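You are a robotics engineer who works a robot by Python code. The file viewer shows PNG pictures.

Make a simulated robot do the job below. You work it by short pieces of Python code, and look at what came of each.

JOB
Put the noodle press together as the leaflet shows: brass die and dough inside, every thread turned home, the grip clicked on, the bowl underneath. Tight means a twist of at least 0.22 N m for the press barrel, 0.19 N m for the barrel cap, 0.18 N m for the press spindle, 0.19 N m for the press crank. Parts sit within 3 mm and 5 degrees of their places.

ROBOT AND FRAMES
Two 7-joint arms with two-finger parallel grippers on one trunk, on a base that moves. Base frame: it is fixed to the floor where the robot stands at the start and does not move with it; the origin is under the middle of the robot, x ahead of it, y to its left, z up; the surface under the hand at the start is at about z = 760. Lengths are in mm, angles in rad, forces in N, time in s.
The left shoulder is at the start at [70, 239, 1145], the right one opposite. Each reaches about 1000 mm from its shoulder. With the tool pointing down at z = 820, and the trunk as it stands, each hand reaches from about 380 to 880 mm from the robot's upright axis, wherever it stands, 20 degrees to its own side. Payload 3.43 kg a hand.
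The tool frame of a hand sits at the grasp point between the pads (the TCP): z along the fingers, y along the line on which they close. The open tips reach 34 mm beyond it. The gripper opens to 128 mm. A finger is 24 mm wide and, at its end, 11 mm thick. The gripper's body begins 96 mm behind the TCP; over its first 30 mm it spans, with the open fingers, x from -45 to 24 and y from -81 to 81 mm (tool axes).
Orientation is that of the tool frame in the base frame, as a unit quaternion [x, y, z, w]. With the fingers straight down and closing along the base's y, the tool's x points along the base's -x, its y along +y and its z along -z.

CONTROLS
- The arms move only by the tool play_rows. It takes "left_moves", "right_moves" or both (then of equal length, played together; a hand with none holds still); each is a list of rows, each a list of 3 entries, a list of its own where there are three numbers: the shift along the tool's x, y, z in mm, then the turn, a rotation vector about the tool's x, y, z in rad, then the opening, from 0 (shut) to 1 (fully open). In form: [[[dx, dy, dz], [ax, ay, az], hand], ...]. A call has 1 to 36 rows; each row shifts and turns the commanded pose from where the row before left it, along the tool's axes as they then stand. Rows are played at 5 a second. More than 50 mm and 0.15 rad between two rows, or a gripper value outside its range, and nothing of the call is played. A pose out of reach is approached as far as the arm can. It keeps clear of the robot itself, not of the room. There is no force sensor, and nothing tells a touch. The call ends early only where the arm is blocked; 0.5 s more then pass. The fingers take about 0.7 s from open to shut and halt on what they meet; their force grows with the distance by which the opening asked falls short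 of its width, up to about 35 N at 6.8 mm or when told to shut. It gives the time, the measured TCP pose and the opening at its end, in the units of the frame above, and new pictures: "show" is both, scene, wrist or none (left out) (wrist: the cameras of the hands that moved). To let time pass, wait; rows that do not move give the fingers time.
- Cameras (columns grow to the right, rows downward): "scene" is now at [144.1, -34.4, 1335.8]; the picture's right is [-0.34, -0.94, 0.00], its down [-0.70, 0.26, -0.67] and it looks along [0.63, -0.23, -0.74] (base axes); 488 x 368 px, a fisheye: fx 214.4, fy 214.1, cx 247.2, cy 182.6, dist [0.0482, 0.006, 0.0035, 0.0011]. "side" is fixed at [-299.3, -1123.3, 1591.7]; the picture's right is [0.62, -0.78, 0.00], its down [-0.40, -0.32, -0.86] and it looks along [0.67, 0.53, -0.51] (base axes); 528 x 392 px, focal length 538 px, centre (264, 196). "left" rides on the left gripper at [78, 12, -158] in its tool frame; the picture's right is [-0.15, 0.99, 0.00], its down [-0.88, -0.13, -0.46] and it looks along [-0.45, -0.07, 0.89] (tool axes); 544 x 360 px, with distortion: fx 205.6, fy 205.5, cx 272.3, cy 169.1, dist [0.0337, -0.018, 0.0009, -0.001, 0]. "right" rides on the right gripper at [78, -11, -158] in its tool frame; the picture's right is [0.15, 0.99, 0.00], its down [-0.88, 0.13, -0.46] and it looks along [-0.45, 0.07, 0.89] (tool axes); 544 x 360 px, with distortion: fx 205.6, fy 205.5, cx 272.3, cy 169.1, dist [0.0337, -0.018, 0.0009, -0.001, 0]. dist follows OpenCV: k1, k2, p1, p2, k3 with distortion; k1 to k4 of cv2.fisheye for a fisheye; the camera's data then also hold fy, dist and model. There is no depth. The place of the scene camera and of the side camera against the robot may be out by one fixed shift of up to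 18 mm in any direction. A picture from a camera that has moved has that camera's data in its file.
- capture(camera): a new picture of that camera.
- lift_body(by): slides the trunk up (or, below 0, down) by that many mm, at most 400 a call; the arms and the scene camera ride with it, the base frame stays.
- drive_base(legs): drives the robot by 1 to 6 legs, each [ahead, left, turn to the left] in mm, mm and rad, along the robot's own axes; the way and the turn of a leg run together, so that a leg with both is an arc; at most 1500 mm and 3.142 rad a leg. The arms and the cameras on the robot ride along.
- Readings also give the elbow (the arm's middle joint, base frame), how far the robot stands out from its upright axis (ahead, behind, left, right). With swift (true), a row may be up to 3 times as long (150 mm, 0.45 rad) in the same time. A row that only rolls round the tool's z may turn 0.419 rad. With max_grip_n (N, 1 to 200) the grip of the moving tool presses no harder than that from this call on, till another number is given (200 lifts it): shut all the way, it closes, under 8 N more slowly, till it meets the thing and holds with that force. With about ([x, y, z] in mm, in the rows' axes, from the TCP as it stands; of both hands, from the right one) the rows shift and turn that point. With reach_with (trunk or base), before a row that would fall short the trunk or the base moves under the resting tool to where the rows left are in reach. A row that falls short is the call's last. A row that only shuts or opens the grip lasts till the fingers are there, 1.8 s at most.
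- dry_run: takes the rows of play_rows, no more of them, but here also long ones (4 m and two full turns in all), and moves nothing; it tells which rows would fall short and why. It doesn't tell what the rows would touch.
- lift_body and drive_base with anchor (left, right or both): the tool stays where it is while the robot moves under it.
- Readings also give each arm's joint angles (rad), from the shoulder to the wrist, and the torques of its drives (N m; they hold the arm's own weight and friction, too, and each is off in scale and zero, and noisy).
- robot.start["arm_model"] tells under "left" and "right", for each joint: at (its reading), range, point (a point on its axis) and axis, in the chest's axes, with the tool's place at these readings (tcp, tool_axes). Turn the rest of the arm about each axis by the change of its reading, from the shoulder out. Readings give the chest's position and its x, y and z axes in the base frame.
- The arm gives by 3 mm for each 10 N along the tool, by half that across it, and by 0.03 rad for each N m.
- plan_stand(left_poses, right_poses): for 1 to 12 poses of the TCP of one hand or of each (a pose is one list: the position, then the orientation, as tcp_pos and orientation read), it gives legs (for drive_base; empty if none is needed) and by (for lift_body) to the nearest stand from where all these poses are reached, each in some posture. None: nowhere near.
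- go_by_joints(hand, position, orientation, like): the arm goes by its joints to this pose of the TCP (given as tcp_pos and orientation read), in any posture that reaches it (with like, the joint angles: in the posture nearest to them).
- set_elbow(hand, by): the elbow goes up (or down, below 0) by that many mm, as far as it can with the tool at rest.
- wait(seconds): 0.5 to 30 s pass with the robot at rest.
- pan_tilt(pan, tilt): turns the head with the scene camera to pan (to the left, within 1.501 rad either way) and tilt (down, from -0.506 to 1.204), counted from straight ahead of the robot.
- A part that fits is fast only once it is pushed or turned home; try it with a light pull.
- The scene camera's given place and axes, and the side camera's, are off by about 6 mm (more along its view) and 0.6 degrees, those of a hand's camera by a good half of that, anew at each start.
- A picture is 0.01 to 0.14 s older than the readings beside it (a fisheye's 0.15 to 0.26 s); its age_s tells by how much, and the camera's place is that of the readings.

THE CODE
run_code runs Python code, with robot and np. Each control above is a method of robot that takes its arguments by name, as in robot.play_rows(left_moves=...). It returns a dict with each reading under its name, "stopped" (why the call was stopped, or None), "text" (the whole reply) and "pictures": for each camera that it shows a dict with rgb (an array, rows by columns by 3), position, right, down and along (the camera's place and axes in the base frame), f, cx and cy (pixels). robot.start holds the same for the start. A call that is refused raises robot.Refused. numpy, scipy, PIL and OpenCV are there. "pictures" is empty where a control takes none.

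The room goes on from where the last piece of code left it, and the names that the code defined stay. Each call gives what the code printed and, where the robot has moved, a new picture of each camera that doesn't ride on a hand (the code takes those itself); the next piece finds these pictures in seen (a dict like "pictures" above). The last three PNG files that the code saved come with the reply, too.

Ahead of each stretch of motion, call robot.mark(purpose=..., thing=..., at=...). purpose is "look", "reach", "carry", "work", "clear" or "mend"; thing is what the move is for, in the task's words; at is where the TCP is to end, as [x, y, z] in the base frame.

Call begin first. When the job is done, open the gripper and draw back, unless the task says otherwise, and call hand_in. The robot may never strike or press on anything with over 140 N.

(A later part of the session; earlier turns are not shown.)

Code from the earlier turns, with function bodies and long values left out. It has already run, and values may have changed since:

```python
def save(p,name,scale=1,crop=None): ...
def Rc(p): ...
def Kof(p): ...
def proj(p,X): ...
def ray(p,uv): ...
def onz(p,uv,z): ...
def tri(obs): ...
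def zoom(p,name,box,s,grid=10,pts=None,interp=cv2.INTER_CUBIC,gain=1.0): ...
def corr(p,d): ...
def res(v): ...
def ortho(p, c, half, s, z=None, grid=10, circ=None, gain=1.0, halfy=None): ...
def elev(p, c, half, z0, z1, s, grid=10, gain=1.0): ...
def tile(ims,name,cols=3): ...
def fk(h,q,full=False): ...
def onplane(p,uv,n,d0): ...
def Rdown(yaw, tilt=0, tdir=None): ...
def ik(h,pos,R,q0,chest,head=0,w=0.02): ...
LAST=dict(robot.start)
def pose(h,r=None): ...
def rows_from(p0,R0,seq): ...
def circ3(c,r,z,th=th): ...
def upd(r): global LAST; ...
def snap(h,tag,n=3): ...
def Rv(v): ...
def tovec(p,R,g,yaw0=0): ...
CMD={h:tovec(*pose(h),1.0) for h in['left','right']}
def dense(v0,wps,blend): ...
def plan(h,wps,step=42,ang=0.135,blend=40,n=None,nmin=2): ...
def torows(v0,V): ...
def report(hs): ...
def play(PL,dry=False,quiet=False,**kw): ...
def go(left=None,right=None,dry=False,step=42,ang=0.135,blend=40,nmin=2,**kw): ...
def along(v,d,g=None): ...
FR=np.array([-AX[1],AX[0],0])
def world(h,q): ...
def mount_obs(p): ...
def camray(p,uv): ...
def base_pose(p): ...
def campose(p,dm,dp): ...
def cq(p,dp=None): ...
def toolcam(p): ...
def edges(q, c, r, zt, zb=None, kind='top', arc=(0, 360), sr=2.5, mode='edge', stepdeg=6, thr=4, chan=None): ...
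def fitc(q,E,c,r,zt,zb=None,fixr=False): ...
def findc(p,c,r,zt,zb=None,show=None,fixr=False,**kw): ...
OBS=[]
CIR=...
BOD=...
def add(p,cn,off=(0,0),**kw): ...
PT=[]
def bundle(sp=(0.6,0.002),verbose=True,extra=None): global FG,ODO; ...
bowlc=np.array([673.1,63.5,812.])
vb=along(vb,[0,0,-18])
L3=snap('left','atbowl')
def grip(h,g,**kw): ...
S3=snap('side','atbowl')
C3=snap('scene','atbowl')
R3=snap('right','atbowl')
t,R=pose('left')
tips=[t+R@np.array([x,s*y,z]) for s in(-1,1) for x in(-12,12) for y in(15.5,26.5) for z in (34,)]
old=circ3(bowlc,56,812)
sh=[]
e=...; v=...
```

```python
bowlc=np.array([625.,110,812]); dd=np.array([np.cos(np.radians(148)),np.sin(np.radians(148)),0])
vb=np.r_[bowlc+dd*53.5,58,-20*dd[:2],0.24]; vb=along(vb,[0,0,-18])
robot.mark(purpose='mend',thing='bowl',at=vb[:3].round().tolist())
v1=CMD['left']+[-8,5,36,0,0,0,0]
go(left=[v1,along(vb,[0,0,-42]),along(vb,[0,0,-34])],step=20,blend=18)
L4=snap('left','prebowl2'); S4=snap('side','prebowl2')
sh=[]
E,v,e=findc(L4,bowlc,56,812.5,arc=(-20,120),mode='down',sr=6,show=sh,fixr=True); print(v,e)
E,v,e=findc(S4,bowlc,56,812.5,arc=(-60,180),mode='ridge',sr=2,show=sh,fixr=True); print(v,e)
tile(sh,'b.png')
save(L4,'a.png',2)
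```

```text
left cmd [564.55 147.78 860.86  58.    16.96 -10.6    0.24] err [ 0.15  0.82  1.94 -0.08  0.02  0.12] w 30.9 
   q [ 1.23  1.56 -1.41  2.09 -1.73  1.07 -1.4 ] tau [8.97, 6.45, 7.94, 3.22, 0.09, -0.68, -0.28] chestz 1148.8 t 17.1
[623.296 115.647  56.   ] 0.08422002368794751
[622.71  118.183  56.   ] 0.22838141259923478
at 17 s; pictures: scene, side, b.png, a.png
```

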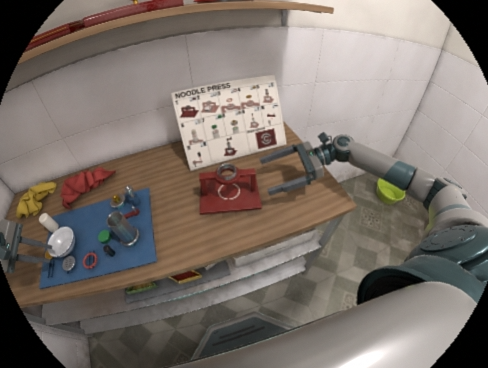

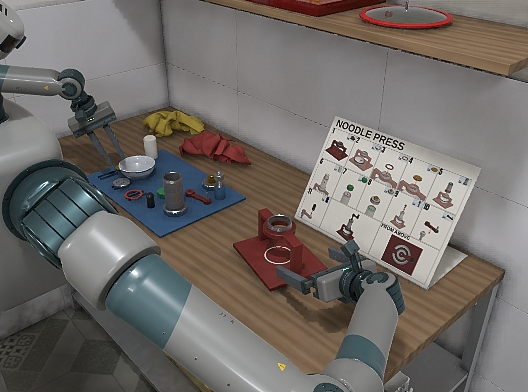

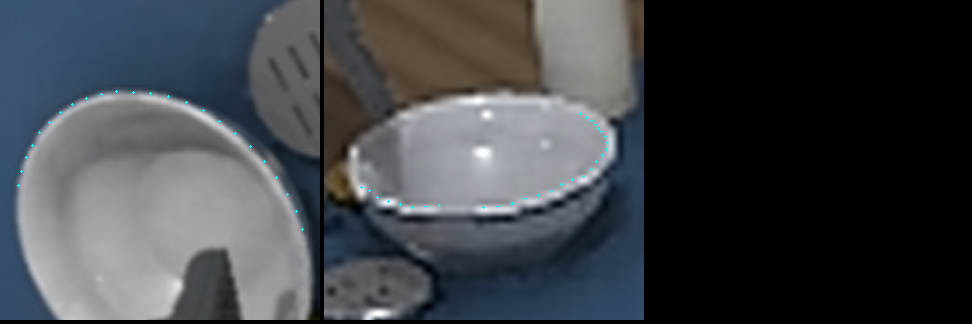

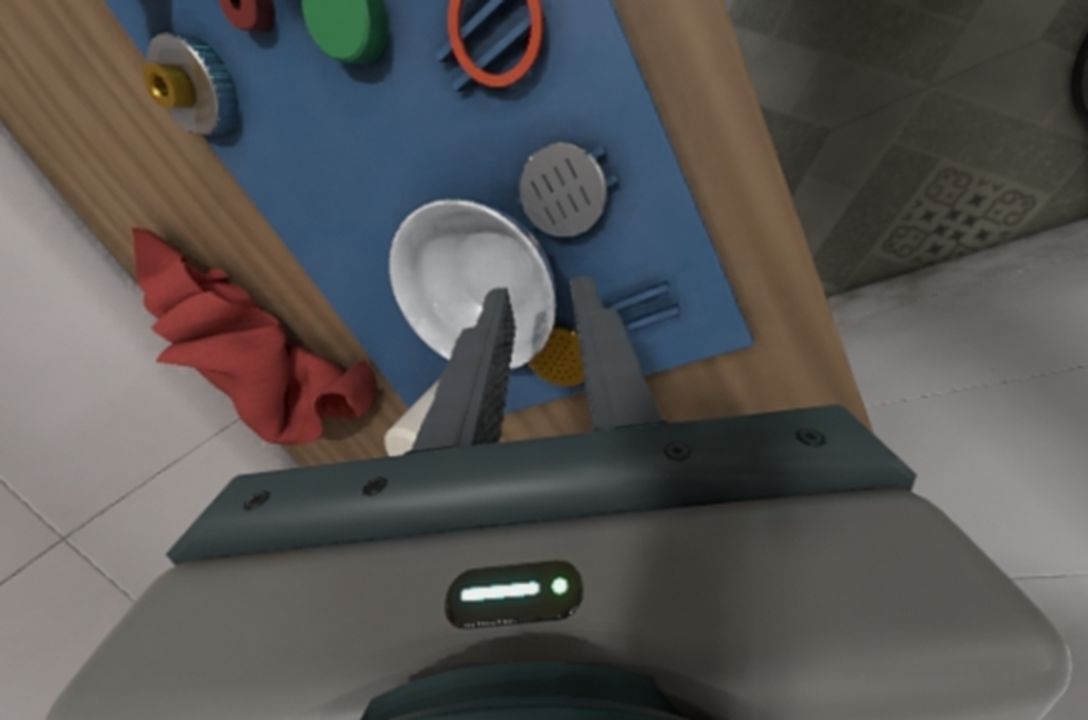

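```python
bowlc=np.array([623.3,115.8,812])
vb=np.r_[bowlc+dd*53.5-[0,0.8,2],58,-20*dd[:2],0.24]; vb=along(vb,[0,0,-18])
robot.mark(purpose='reach',thing='bowl',at=vb[:3].round().tolist())
go(left=[vb],step=14)
L5=snap('left','atbowl2')
E,v,e=findc(L5,bowlc,56,812.5,arc=(-10,130),mode='down',sr=6,fixr=True); print(v,e)
if np.hypot(*(v[:2]-bowlc[:2]))<3:
    grip('left',0,max_grip_n=30)
    L6=snap('left','bowlheld'); save(L6,'b.png',2)
save(L5,'a.png',2)
```

```text
left cmd [572.71 146.61 826.91  58.    16.96 -10.6    0.24] err [ 0.59 -0.51  1.59 -0.08  0.02  0.12] w 30.9 
   q [ 1.18  1.52 -1.44  2.05 -1.78  1.   -1.4 ] tau [10.55, 7.71, 8.54, 2.63, -0.08, -0.67, -0.25] chestz 1148.8 t 18.4
[622.443 114.554  56.   ] 0.10510963511992936
left cmd [572.71 146.61 826.91  58.    16.96 -10.6    0.  ] err [ 0.59 -0.81  1.49 -0.08 -0.08  0.07] w 3.2 
   q [ 1.18  1.52 -1.44  2.05 -1.78  1.   -1.4 ] tau [10.24, 7.8, 8.15, 2.85, 0.16, -0.43, -0.27] chestz 1148.8 t 19.4
at 19 s; pictures: scene, side, b.png, a.png
```

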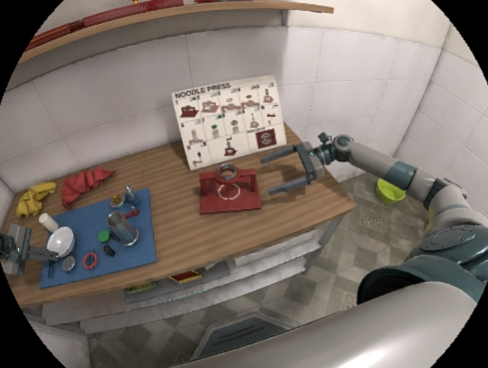

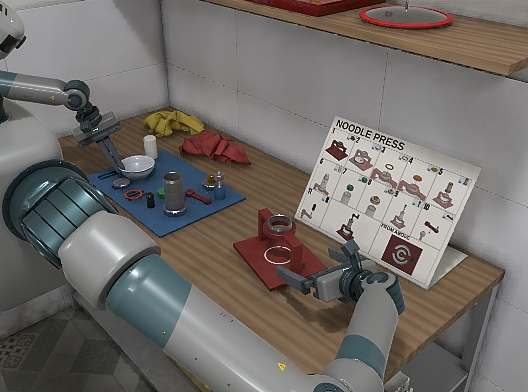

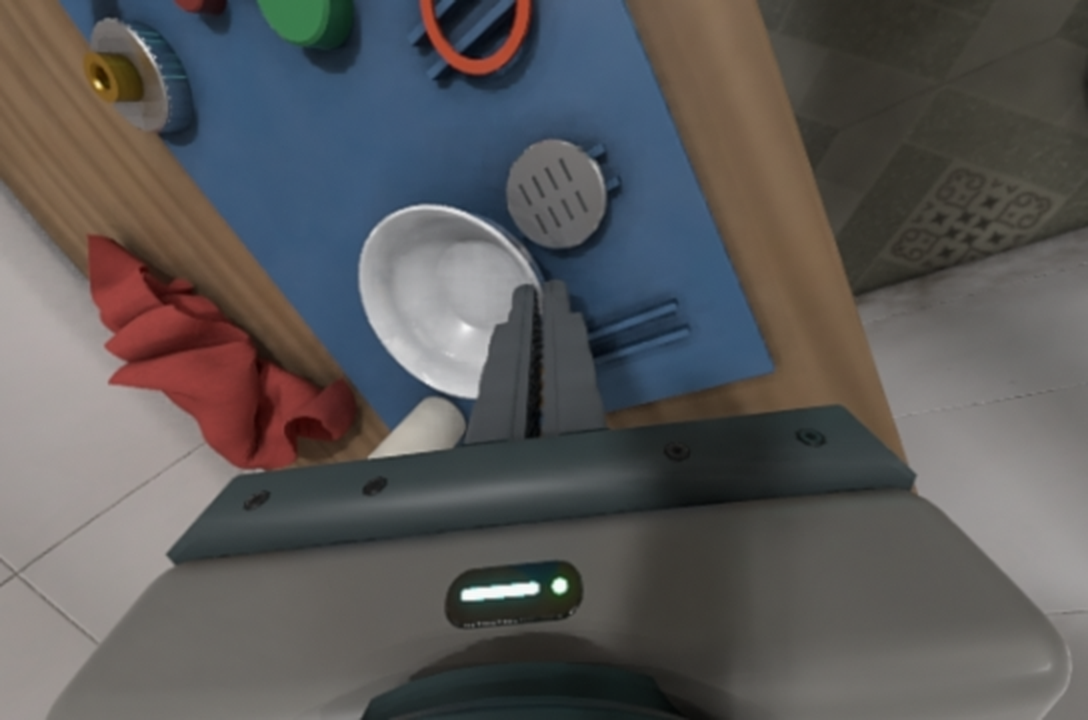

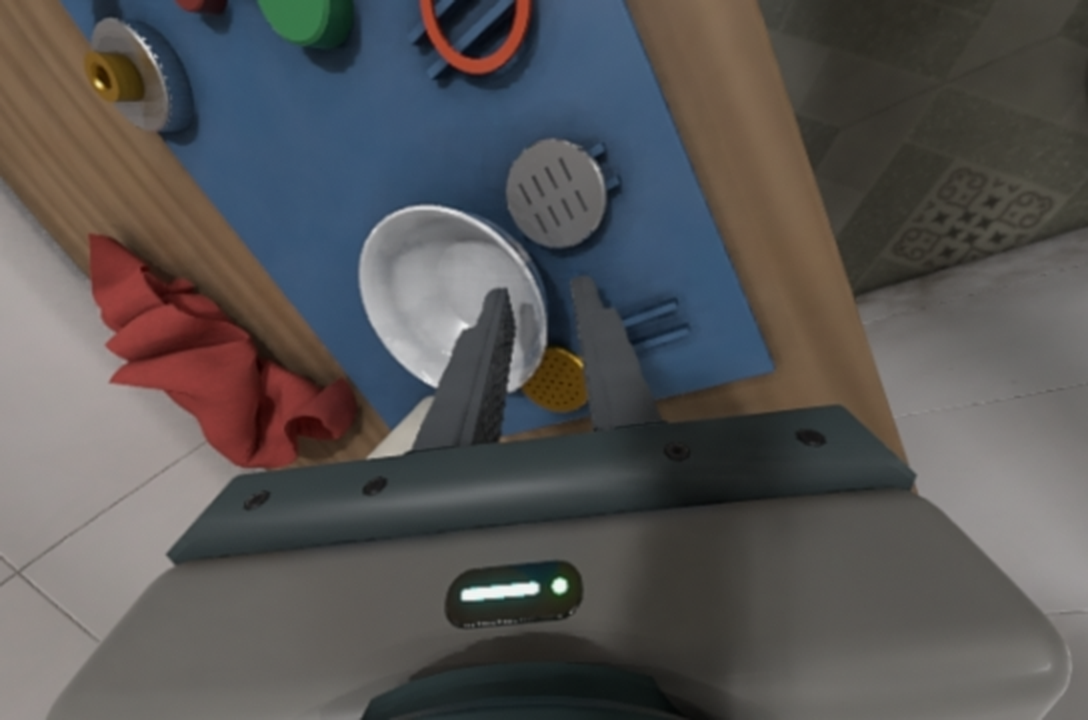

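```python
C0=np.array([558.7,-487.2,0])
v0=CMD['left'].copy()
def bowlpose(c,dz):
    v=np.r_[c[0],c[1],812+dz,66.7,-20*FR[:2],0]; v[:3]+=FR*53.5; return along(v,[0,0,-18])-[0.3,0,1.7,0,0,0,0]
vpre=bowlpose(C0+FR*100,7+10)
w=[v0+[0,0,50,0,0,0,0], np.r_[505,20,965,60,v0[4:6],0], np.r_[430,-230,965,66.7,vpre[4:6],0], vpre+np.r_[FR*25,0,0,0,0]+[0,0,50,0,0,0,0], vpre]
go(left=w,dry=True,blend=70)
robot.mark(purpose='carry',thing='bowl',at=bowlpose(C0,7)[:3].round().tolist())
go(left=w,blend=70)
L7=snap('left','bowlpre'); R7=snap('right','bowlpre')
save(L7,'a.png',2); save(R7,'b.png',2)
```

```text
19 rows left hand would fall short: row 8, 9, 10, 11, 12, 13, 14, 15, 16 (row 8: joint 4 at its end (1 is at the shoulder); short by 30.0 mm and 0.017 rad; another posture of the arm reaches the last pose; with reach_with the robot looks for a place from which the rows are in reach)
left cmd [ 411.72 -424.15  844.21   66.7    18.37   -7.9     0.  ] err [ 75.28 380.65 118.79  -5.03  -1.57  -2.06] w 3.4 
   q [ 1.51  1.24 -1.32  2.51 -1.71  1.48 -0.62] tau [13.97, 0.31, 6.97, 0.63, -0.36, -0.61, -0.36] chestz 1144.6 t 21.6
at 22 s; pictures: scene, side, a.png, b.png
```

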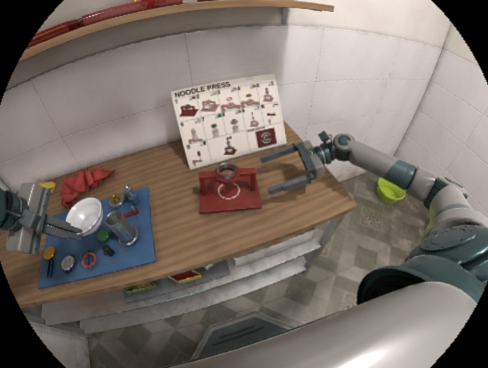

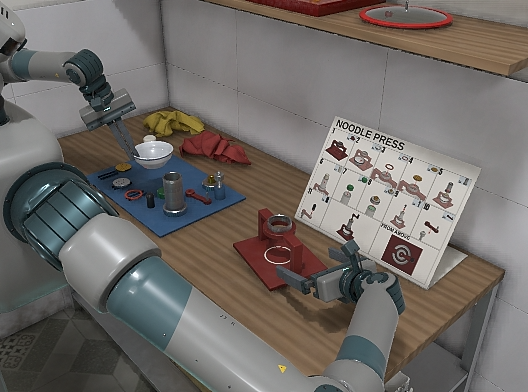

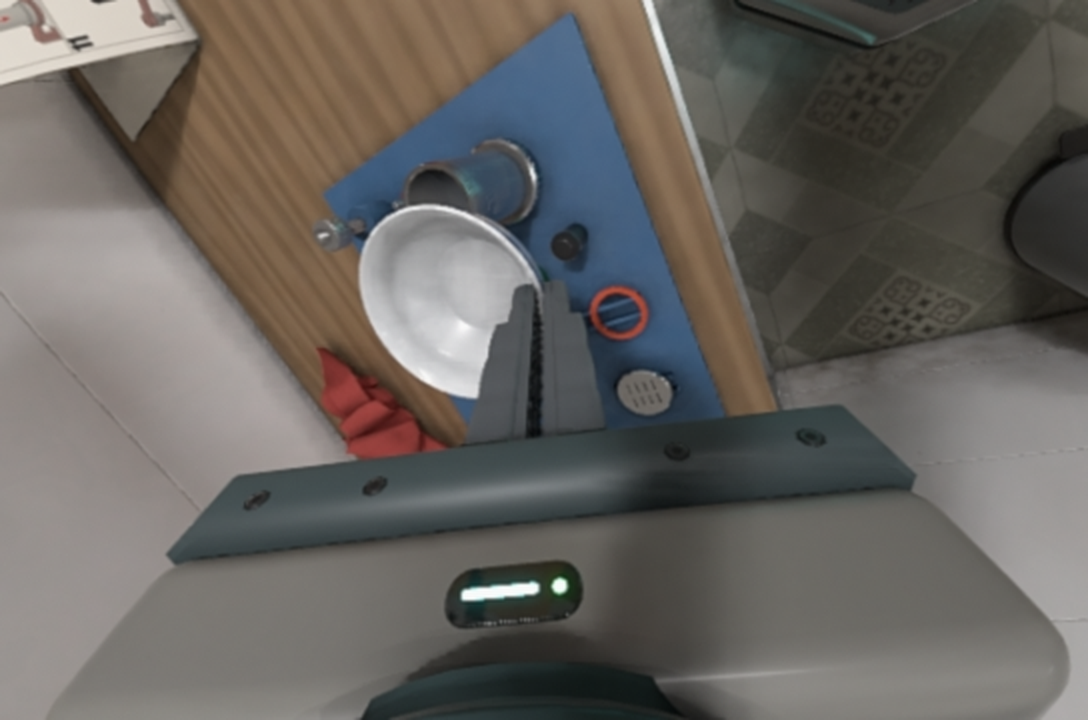

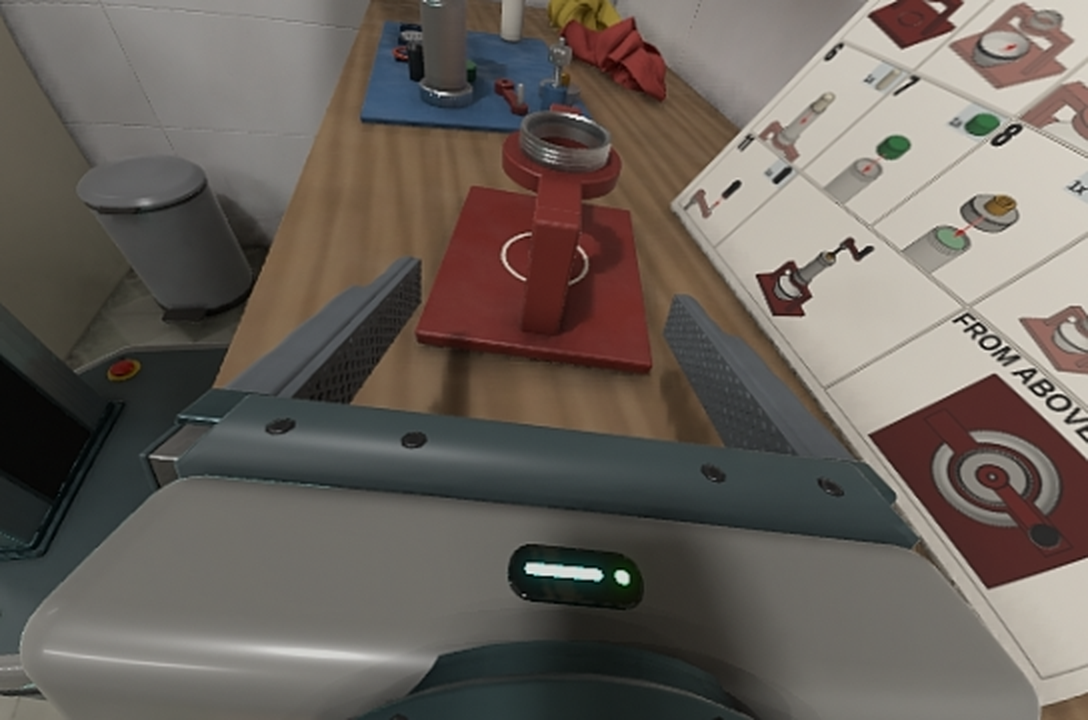

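```python
print(LAST['text'])
def play(PL,dry=False,quiet=False,**kw):
    N=len(next(iter(PL.values()))); k=0
    idx=np.unique(np.linspace(0,N-1,min(N,36)).round().astype(int))
    t=robot.dry_run(**{h+'_moves':torows(CMD[h],V[idx]) for h,V in PL.items()})['text']
    if dry: print(N,'rows',t); return
    if 'every row is in reach' not in t: raise RuntimeError(t)
    while k<N:
        r=robot.play_rows(**{h+'_moves':torows(CMD[h],V[k:k+36]) for h,V in PL.items()},**kw); upd(r)
        end={h:V[min(k+35,N-1)].copy() for h,V in PL.items()}
        far=max(np.linalg.norm(pose(h)[0]-end[h][:3]) for h in PL)
        if r['stopped'] or far>15 or 'short' in r['text']:
            print(r['text'])
            for h in PL: CMD[h]=tovec(*pose(h),end[h][6],CMD[h][3])
            raise RuntimeError('move ended early')
        CMD.update(end); k+=36
    if not quiet: report(PL)
    return r
CMD['left']=tovec(*pose('left'),0,60); print(CMD['left'])
w=[np.r_[490,-130,963,63,vpre[4:6],0],np.r_[462,-290,950,66.7,vpre[4:6],0], np.r_[412,-405,880,66.7,vpre[4:6],0], vpre]
go(left=w,dry=True,blend=60)
q=np.array(LAST['left_joint angles']); chest=np.array(LAST['chest position'])
for v in plan('left',w,blend=60):
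    q,e=ik('left',v[:3],Rv(v),q,chest,-0.171,w=0.5); print(v.round(),q.round(2),round(e,1),world('left',q)[2][3].round())
```

```text
time_s: 21.6
left_tcp_pos: [487.0, -43.5, 963.0]
left_orientation: [-0.505, 0.846, -0.149, 0.081]
left_width: 3.4
left_joint angles: [1.506, 1.236, -1.325, 2.513, -1.709, 1.485, -0.616]
left_joint torques: [13.97, 0.31, 6.97, 0.63, -0.36, -0.61, -0.36]
left_elbow: [343.1, 322.7, 1140.3]
left hand out of reach, approached as far as the arm can: row 8 (row 8: joint 4 at its end (1 is at the shoulder); short by 29.0 mm and 0.017 rad)
right_tcp_pos: [498.4, -624.2, 847.0]
right_orientation: [0.683, 0.451, 0.48, -0.315]
right_width: 128.2
right_joint angles: [0.485, 1.115, -0.707, 1.756, 2.335, -0.888, 1.744]
right_joint torques: [14.22, 16.37, 8.68, 0.82, 0.71, 0.39, -0.24]
right_elbow: [83.8, -895.2, 973.9]
left joints allow a turn about the tool's z of: [2.269, -3.491]
trunk travel left (down, up): [-626.0, 314.0]
robot x, y, heading: [-2.0, -256.3, -0.171]
stands out: [636.0, 299.0, 703.0, 698.0]
chest position: [3.2, -259.3, 1144.6]
chest axes: [[0.9853, -0.1709, -0.0026], [0.1709, 0.9853, -0.0001], [0.0026, -0.0003, 1.0]]
head pan, tilt: [-0.351, 0.834]
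[487.    -43.5   963.     61.668  16.807  -9.954   0.   ]
12 rows every row is in reach
[488. -62. 963.  62.  17. -10.   0.] [ 1.5   1.16 -1.34  2.51 -1.73  1.51 -0.55] 0.0 [ 370.  308. 1139.]
[488. -99. 963.  63.  18.  -9.   0.] [ 1.52  1.03 -1.35  2.51 -1.77  1.56 -0.41] 0.0 [ 412.  271. 1139.]
[ 486. -140.  961.   63.   18.   -8.    0.] [ 1.53  0.89 -1.37  2.5  -1.79  1.61 -0.28] 0.0 [ 452.  226. 1139.]
[ 481. -181.  959.   64.   18.   -8.    0.] [ 1.53  0.76 -1.39  2.48 -1.81  1.65 -0.16] 0.0 [ 483.  178. 1138.]
[ 474. -221.  956.   65.   18.   -8.    0.] [ 1.53  0.63 -1.41  2.45 -1.83  1.68 -0.05] 0.0 [ 507.  129. 1136.]
[ 466. -261.  951.   66.   18.   -8.    0.] [ 1.53  0.51 -1.43  2.41 -1.85  1.71  0.04] 0.0 [ 523.   80. 1133.]
[ 456. -300.  940.   66.   18.   -8.    0.] [ 1.51  0.4  -1.45  2.37 -1.89  1.72  0.11] 0.0 [ 533.   32. 1125.]
[ 443. -335.  923.   67.   18.   -8.    0.] [ 1.48  0.3  -1.49  2.32 -1.94  1.74  0.17] 0.0 [ 537.  -11. 1113.]
[ 428. -368.  902.   67.   18.   -8.    0.] [ 1.45  0.2  -1.53  2.27 -1.99  1.74  0.21] 0.0 [ 536.  -52. 1097.]
[ 417. -399.  878.   67.   18.   -8.    0.] [ 1.41  0.12 -1.57  2.21 -2.04  1.73  0.24] 0.0 [ 530.  -86. 1080.]
[ 412. -418.  855.   67.   18.   -8.    0.] [ 1.38  0.08 -1.61  2.16 -2.1   1.72  0.24] 0.0 [ 525. -105. 1064.]
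[ 412. -424.  844.   67.   18.   -8.    0.] [ 1.37  0.07 -1.63  2.14 -2.12  1.7   0.24] 0.0 [ 523. -109. 1057.]
at 22 s; pictures: scene, side
```

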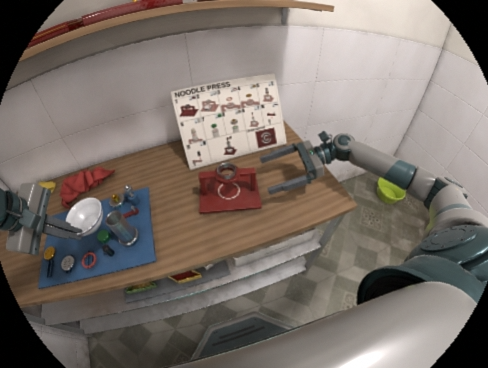

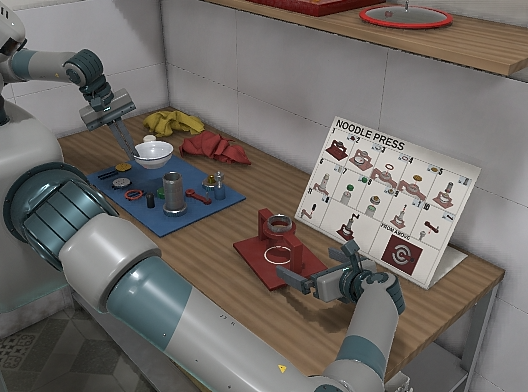

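```python
w[0][0]=500; w[1][0]=468
robot.mark(purpose='carry',thing='bowl',at=bowlpose(C0,7)[:3].round().tolist())
go(left=w,blend=60)
L8=snap('left','bowlpre2'); R8=snap('right','bowlpre2')
save(L8,'a.png',2); save(R8,'b.png',2)
```

```text
left cmd [ 411.72 -424.15  844.21   66.7    18.37   -7.9     0.  ] err [ 0.88 -1.75  0.89  0.    0.37 -0.04] w 3.3 
   q [ 1.41  0.06 -1.67  2.15 -2.11  1.68  0.28] tau [22.01, -1.99, 7.63, 3.11, -0.47, -0.28, -0.29] chestz 1148.5 t 24.4
at 24 s; pictures: scene, side, a.png, b.png
```

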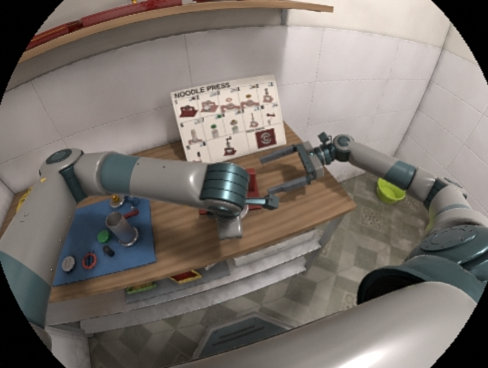

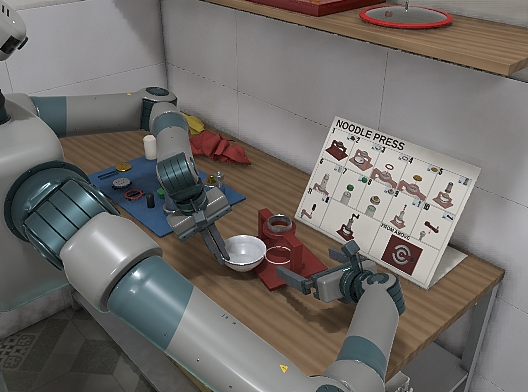

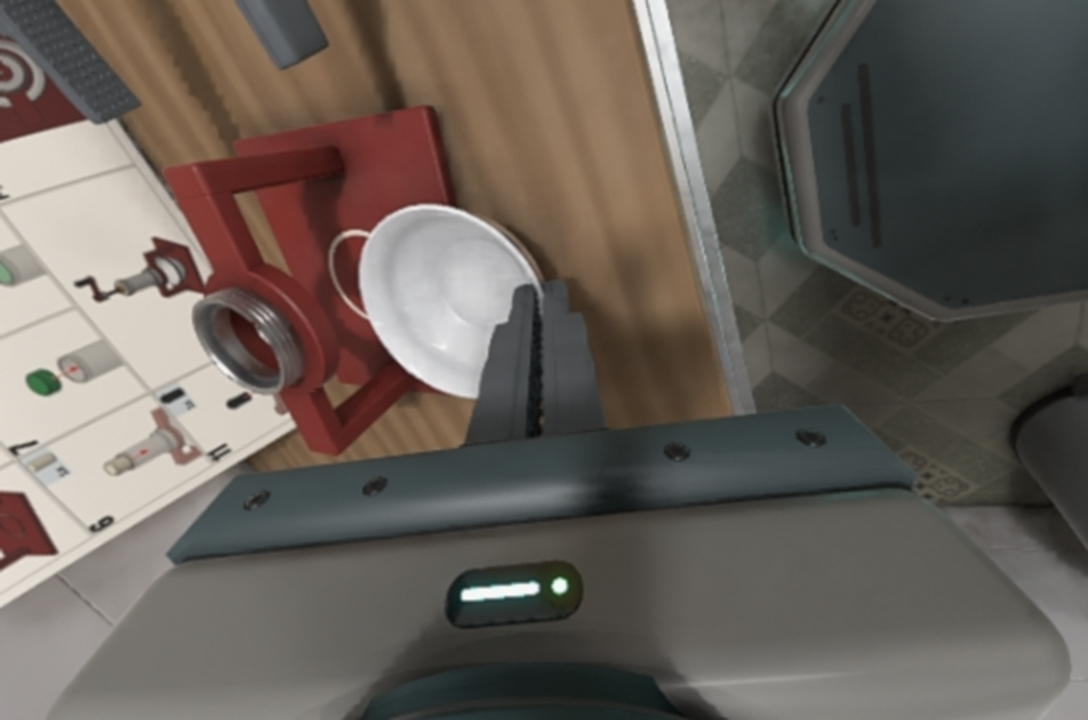

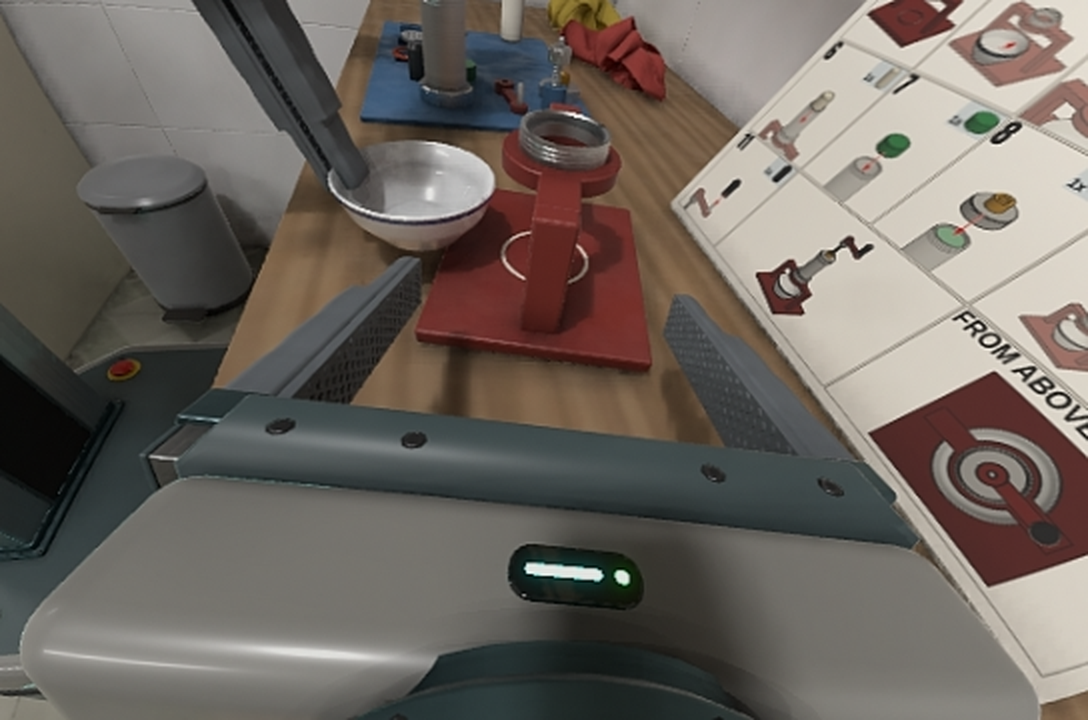

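```python
sh=[]
BOD['bowl2']=[*(C0+FR*100)[:2],829,829]; CIR['bowl2']=['bowl2',55.8]
BOD['bowl1']=[623,115,812.5,812.5]; CIR['bowl1']=['bowl1',55.8]
add(L8,'bowl2',arc=(-10,150),mode='down',sr=4); add(R8,'bowl2',arc=(95,215),mode='down',sr=4)
add(L8,'ring',arc=(55,215),mode='ridge',chan=(0,1,0),sr=3)
add(L4,'bowl1',arc=(-10,140),mode='down',sr=4); add(L5,'bowl1',arc=(-10,140),mode='down',sr=4)
for p in [L3,L4,L5,L7]:
    add(p,'gdie',arc=(70,290),chan=(1,0,0),mode='down',sr=3); add(p,'gasketO',kind='sil',chan=(1,0,-1),mode='down',sr=3)
add(L5,'die',arc=(100,300),chan=(1,0,-1),mode='down',sr=3)
tile(sh,'a.png',5)
zoom(L8,'b.png',(75,45,235,235),6,gain=1.3)
zoom(L7,'c.png',(145,0,345,145),6.5,gain=1.3)
```

```text
left bowlpre2 bowl2 [ 465.03 -447.56   56.79] 27 0.09
right bowlpre2 bowl2 [ 470.31 -446.06   51.83] 20 0.07
left bowlpre2 ring [ 559.41 -488.73   34.36] 27 0.03
left prebowl2 bowl1 [623.04 115.49  55.78] 25 0.07
left atbowl2 bowl1 [622.06 113.97  55.42] 25 0.08
left atbowl gdie [548.59 101.76  24.83] 37 0.12
left atbowl gasketO [527.29  20.61  25.23] 41 0.02
left prebowl2 gdie [549.22 103.78  24.84] 37 0.1
left prebowl2 gasketO [527.97  21.96  25.11] 36 0.11
left atbowl2 gdie [548.46 102.4   24.86] 37 0.1
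left atbowl2 gasketO [527.49  20.85  24.98] 29 0.18
left bowlpre gdie [547.27  99.62  25.26] 37 0.09
left bowlpre gasketO [526.21  18.5   25.58] 60 0.09
left atbowl2 die [629.86 190.14  25.12] 27 0.09
at 24 s; pictures: a.png, b.png, c.png
```

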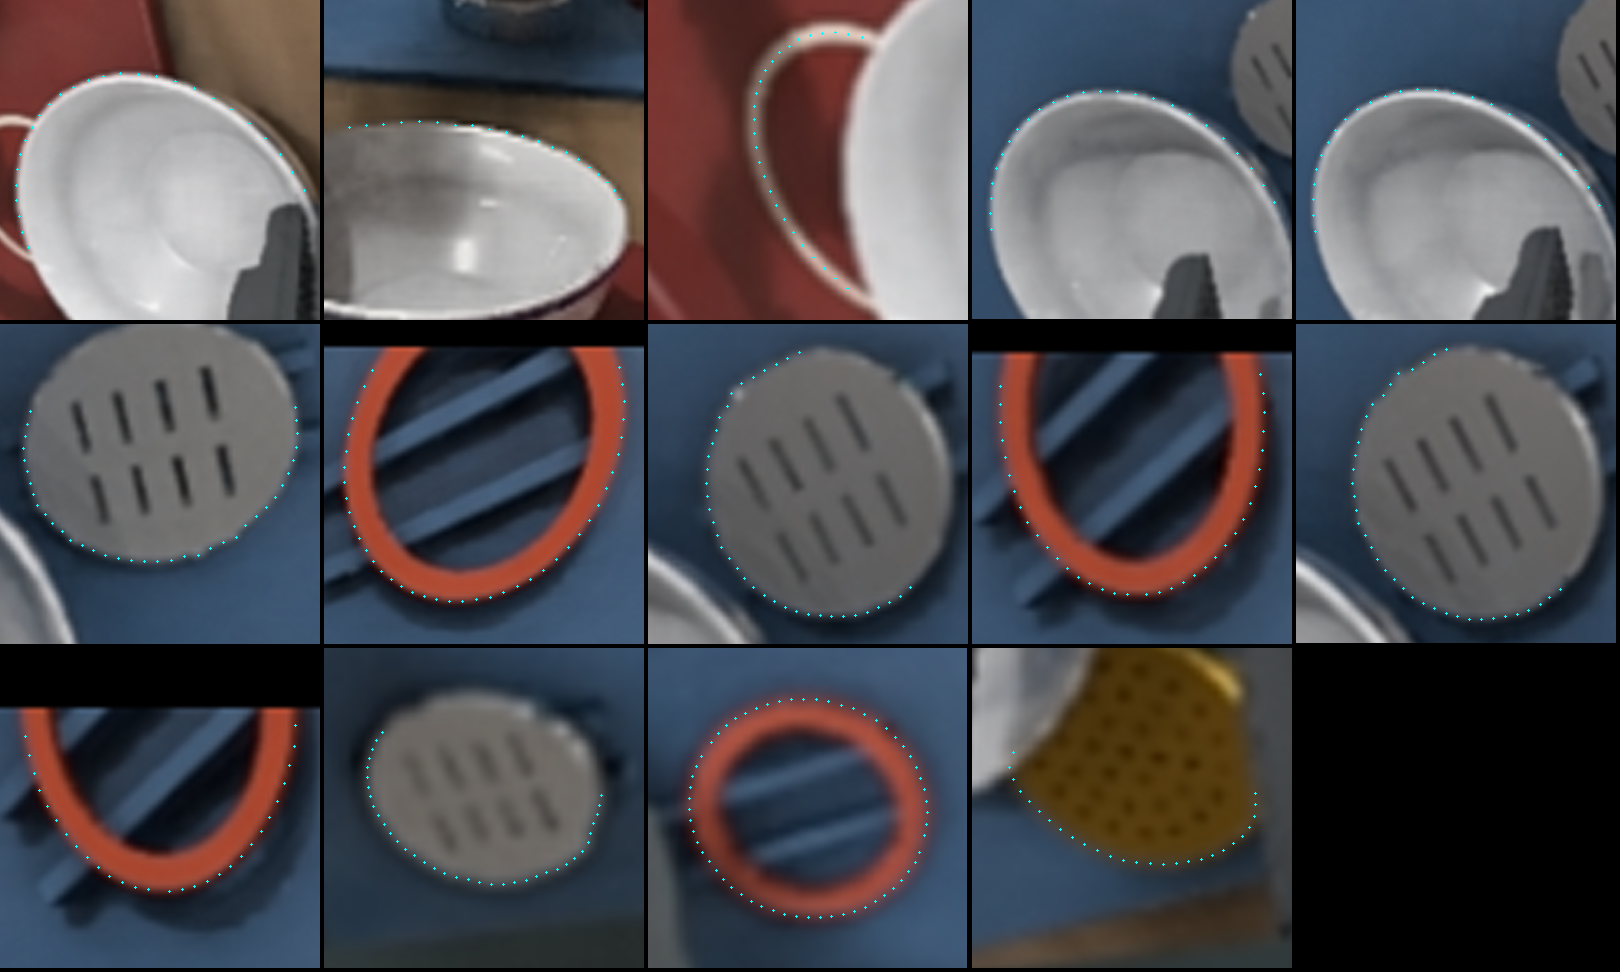

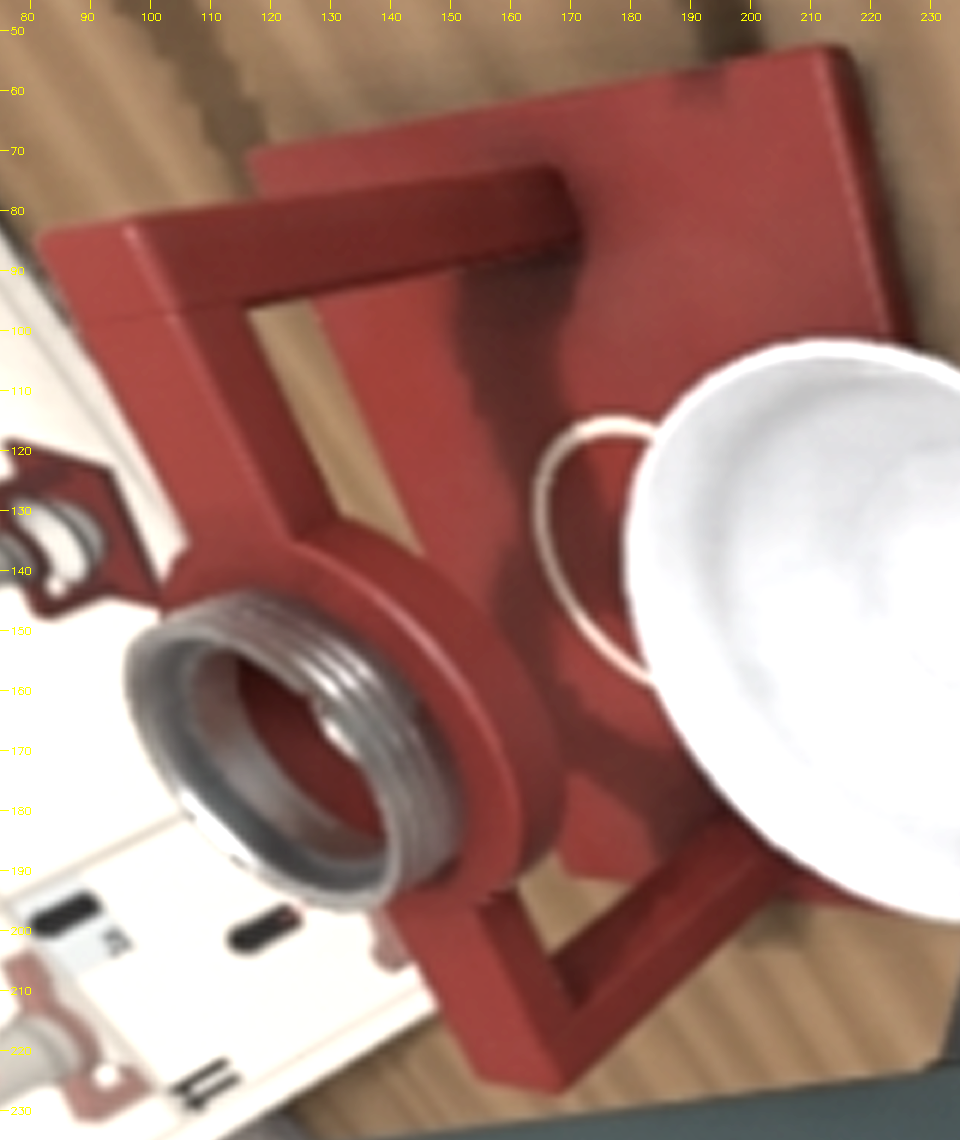

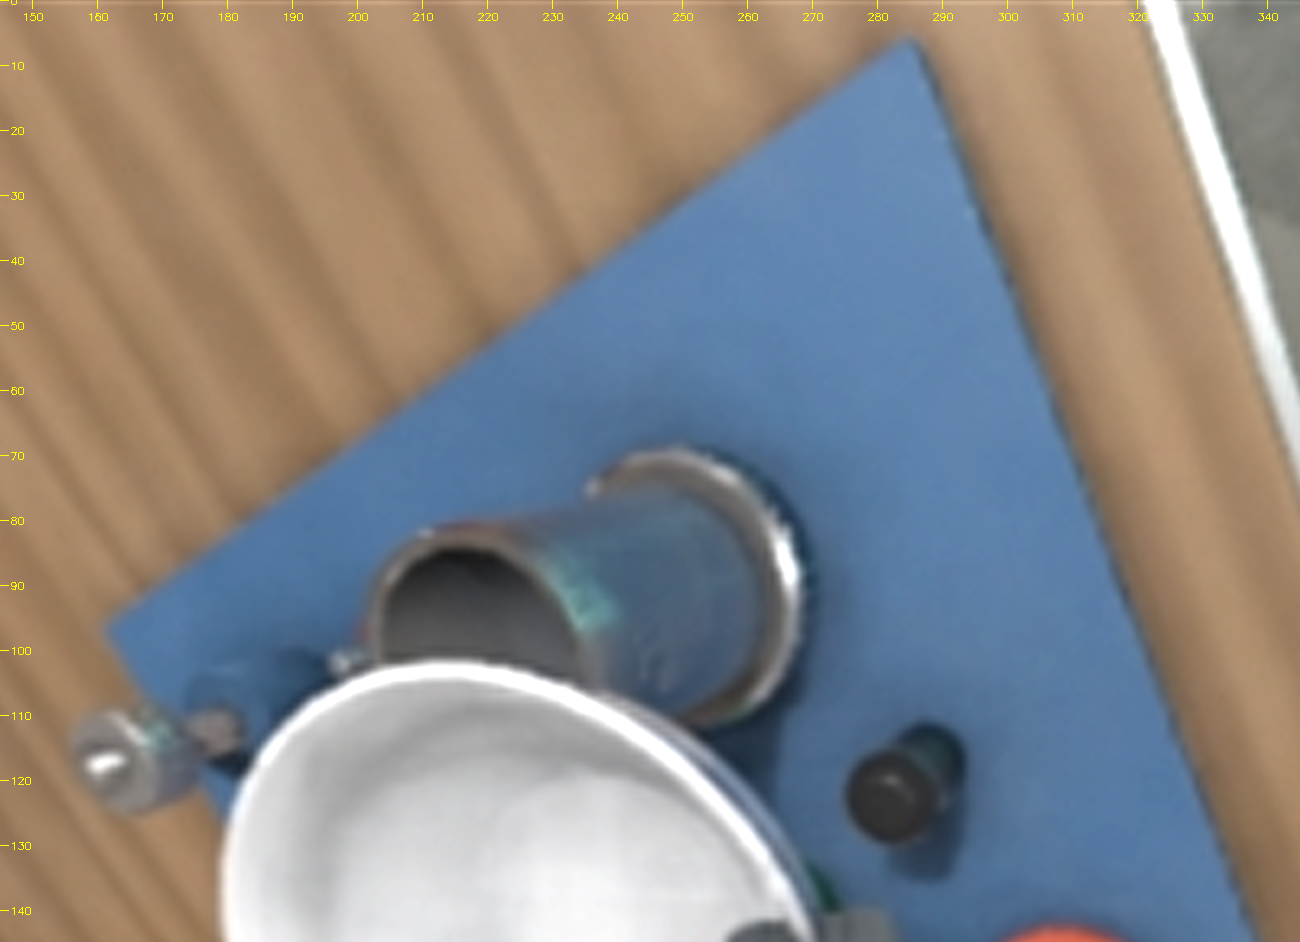

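```python
for n,uv in dict(S1=(211,52.7),S4=(116.3,70.3)).items(): PT.append((L8,n,uv,0.6))
for n,uv in dict(A=(284.7,5.5),D=(161,96.3),griptop=(281.6,122.6),crankpin=(197.7,102),spintop=(160,117.3)).items(): PT.append((L7,n,uv,0.6))
OBS[:]=[o for o in OBS if o[1]!='gasketI']
sh=[]
add(R8,'ring',arc=[(40,130),(210,320)],mode='ridge',chan=(0,1,0),sr=3)
add(R8,'bowl2',arc=(95,225),mode='down',sr=4)
ex=lambda X,r,B:[(r['bowl2']-r['bowl'])/0.1,(r['bowl1']-r['bowl'])/0.1,(B['bowl1'][2]-B['bowl'][2])/0.2,(r['die']-r['gdie'])/0.2]
bundle(sp=(0.8,0.002),extra=ex)
c=BOD['ring']
def model(p,cs,box,s,gain=1.3): return zoom(p,None,box,s,gain=gain,pts=proj(cq(p),np.vstack([circ3(c,r,z) for c,r,z in cs])))
cs=[(c,29,871.5),(c,26,871.5),(c,26,865),(c,21.5,865),(c,29,857.5),(c,39,857.5),(c,39,845.5)]
tile([model(L8,cs,(90,125,175,205),9),model(R8,cs,(245,45,320,105),10)],'a.png',2)
```

```text
right bowlpre2 ring [ 559.44 -485.25   34.69] 34 0.01
right bowlpre2 bowl2 [ 470.16 -446.23   52.06] 21 0.07
cost 91.3 finger [11.59   0.686 33.119] odo [ 0.647  1.718 -0.002]
left [ 1.99  1.87 -6.56] [-1.1 -2.1  1.1]
right [ 1.24 -0.95 -7.77] [ 6.1  4.2 -1.4]
scene [ 0.11 10.36 -3.43] [ 6.2 -0.7 -5.1]
side [-6.08  6.89  2.87] [ 2.4 -2.2 -1.9]
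   left start [1.2 0.8 0.5] [-1.8 -0.2 -0.6]
   right start [-0.4  1.   0.1] [-0.   0.5 -2.2]
   scene start [ 0.5  1.5 -0. ] [ 0.2  0.2 -1.8]
   side start [-0.  0. -0.] [-0.  0. -0.]
   left afterdrive [0.2 0.6 0.5] [ 1.  -0.6 -0.8]
   right afterdrive [0.3 0.6 0. ] [-0.2  0.3  0.7]
   right prehold [ 0.1 -0.2 -0.6] [-0.7  0.3 -0.9]
   left prebowl [-0.2 -0.3 -0.1] [ 0.3  0.2 -1. ]
   left atbowl [ 0.1 -0.3  0.3] [-0.3  0.2 -0.2]
   left prebowl2 [-0.8 -1.1 -0.1] [-1.   0.3  0. ]
   left atbowl2 [-0.4  0.3  0.1] [-0.3 -0.4  0.4]
   left bowlpre [0.3 0.5 0.4] [ 0.4 -0.1 -0.5]
   left bowlpre2 [ 0.7  0.5 -0.5] [0.5 1.3 0.6]
   right bowlpre2 [-0.2 -0.6 -0.5] [-0.6  0.9  0. ]
{'A': [438.9, -187.6, 765.9], 'B': [513.2, 244.5, 765.9], 'D': [730.4, -237.3, 766.0], 'S1': [446.8, -546.7, 773.7], 'S2': [525.7, -365.7, 773.5], 'S3': [669.6, -429.0, 773.7], 'S4': [589.6, -609.7, 773.6], 'captop': [718.0, -112.9, 801.5], 'crankhub': [638.0, -100.7, 781.5], 'crankpin': [637.5, -170.4, 801.5], 'doughtop': [732.3, 174.5, 840.7], 'griptop': [523.0, -58.4, 807.6], 'neck': [558.3, -487.7, 871.7], 'ringc': [558.3, -487.7, 774.4], 'spintop': [679.9, -179.6, 853.3]}
{'barrel': [550.9, -132.7, 876.6], 'bowl': [674.6, 64.0, 811.0], 'bowl1': [623.5, 114.4, 811.0], 'bowl2': [466.6, -448.0, 827.2], 'die': [626.8, 189.4, 772.8], 'gasket': [527.1, 20.0, 779.7], 'gdie': [548.9, 102.4, 781.2], 'ring': [558.3, -487.7, 774.4]}
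{'barrelO': 26.0, 'bowl': 56.28, 'bowl1': 56.26, 'bowl2': 56.32, 'die': 24.85, 'gasketO': 25.58, 'gdie': 25.07, 'ring': 34.42}
   res ('left', 'start', 'S2') [-1.51  0.26]
   res ('right', 'afterdrive', 'S4') [0.16 1.09]
   res ('right', 'afterdrive', 'spintop') [-0.2  -0.93]
at 24 s; pictures: a.png
```

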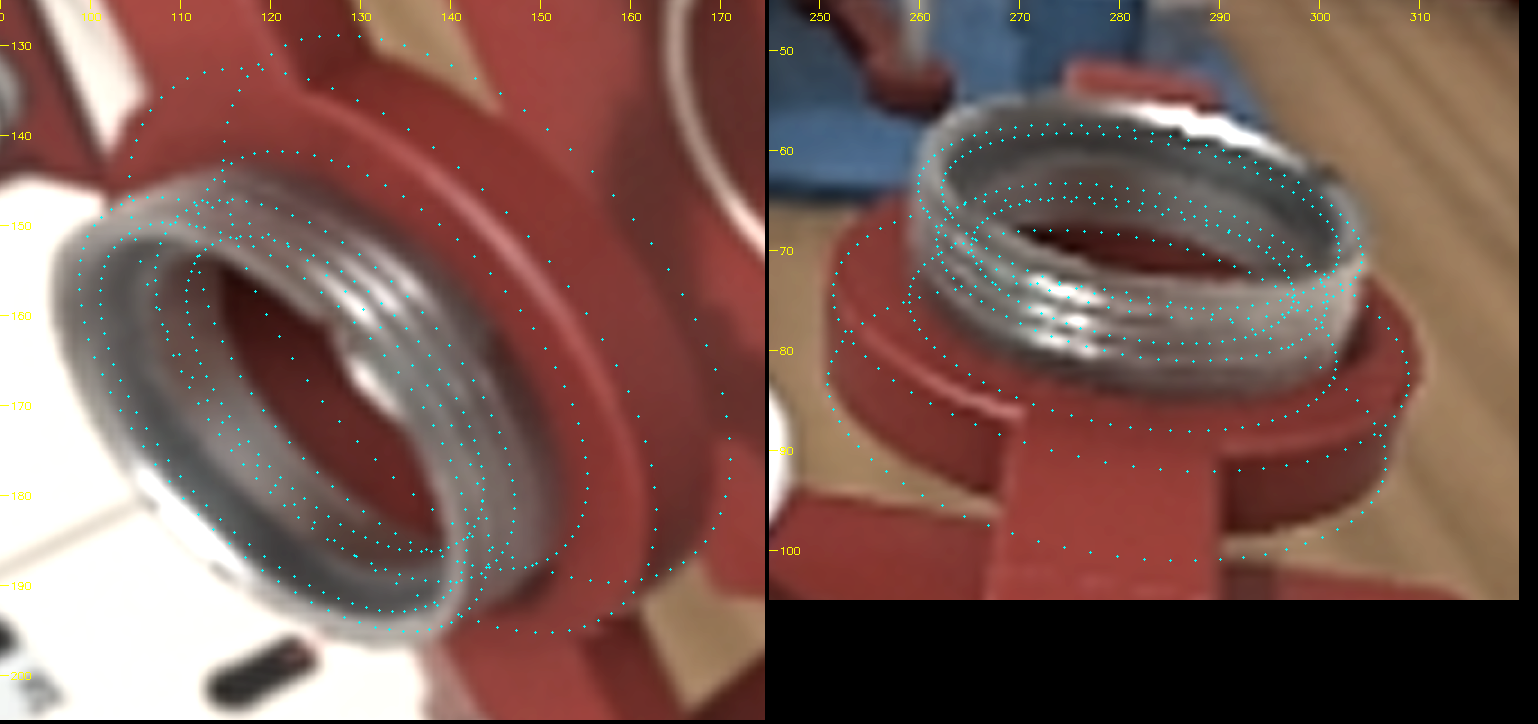

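```python
v0=CMD['left'].copy(); d=np.r_[np.array(BOD['ring'][:2])-BOD['bowl2'][:2],0]
v1=v0.copy(); v1[:3]+=d+[0,0,-2]; v2=v0.copy(); v2[:3]+=d+[0,0,-7.8]
robot.mark(purpose='carry',thing='bowl',at=v2[:3].round().tolist())
go(left=[v1,v2],step=20,blend=4)
L9=snap('left','bowldown'); R9=snap('right','bowldown')
c=BOD['ring']; sh=[]
for p,arc in [(L9,(-20,60)),(R9,[(25,110),(240,335)])]:
    print(findc(p,c,56.3,819,arc=arc,mode='down' if p is L9 else 'ridge',sr=3,show=sh,fixr=True)[1:])
tile([model(L9,[(c,56.3,819)],(130,60,330,240),4,gain=1.1),model(R9,[(c,56.3,819)],(200,40,340,170),5.5,gain=1.1)]+sh,'a.png',2)
```

```text
left cmd [ 503.35 -463.88  836.41   66.7    18.37   -7.9     0.  ] err [-0.45  0.28  3.49 -0.06  0.23  0.14] w 3.3 
   q [ 1.43  0.07 -1.65  1.87 -2.09  1.53  0.02] tau [24.25, -0.86, 9.11, 2.52, -0.42, -0.34, -0.41] chestz 1148.4 t 26.7
(array([ 558.934, -487.49 ,   56.3  ]), np.float64(0.004385911036125334))
(array([ 559.554, -480.609,   56.3  ]), np.float64(0.19538774092730593))
at 27 s; pictures: scene, side, a.png
```

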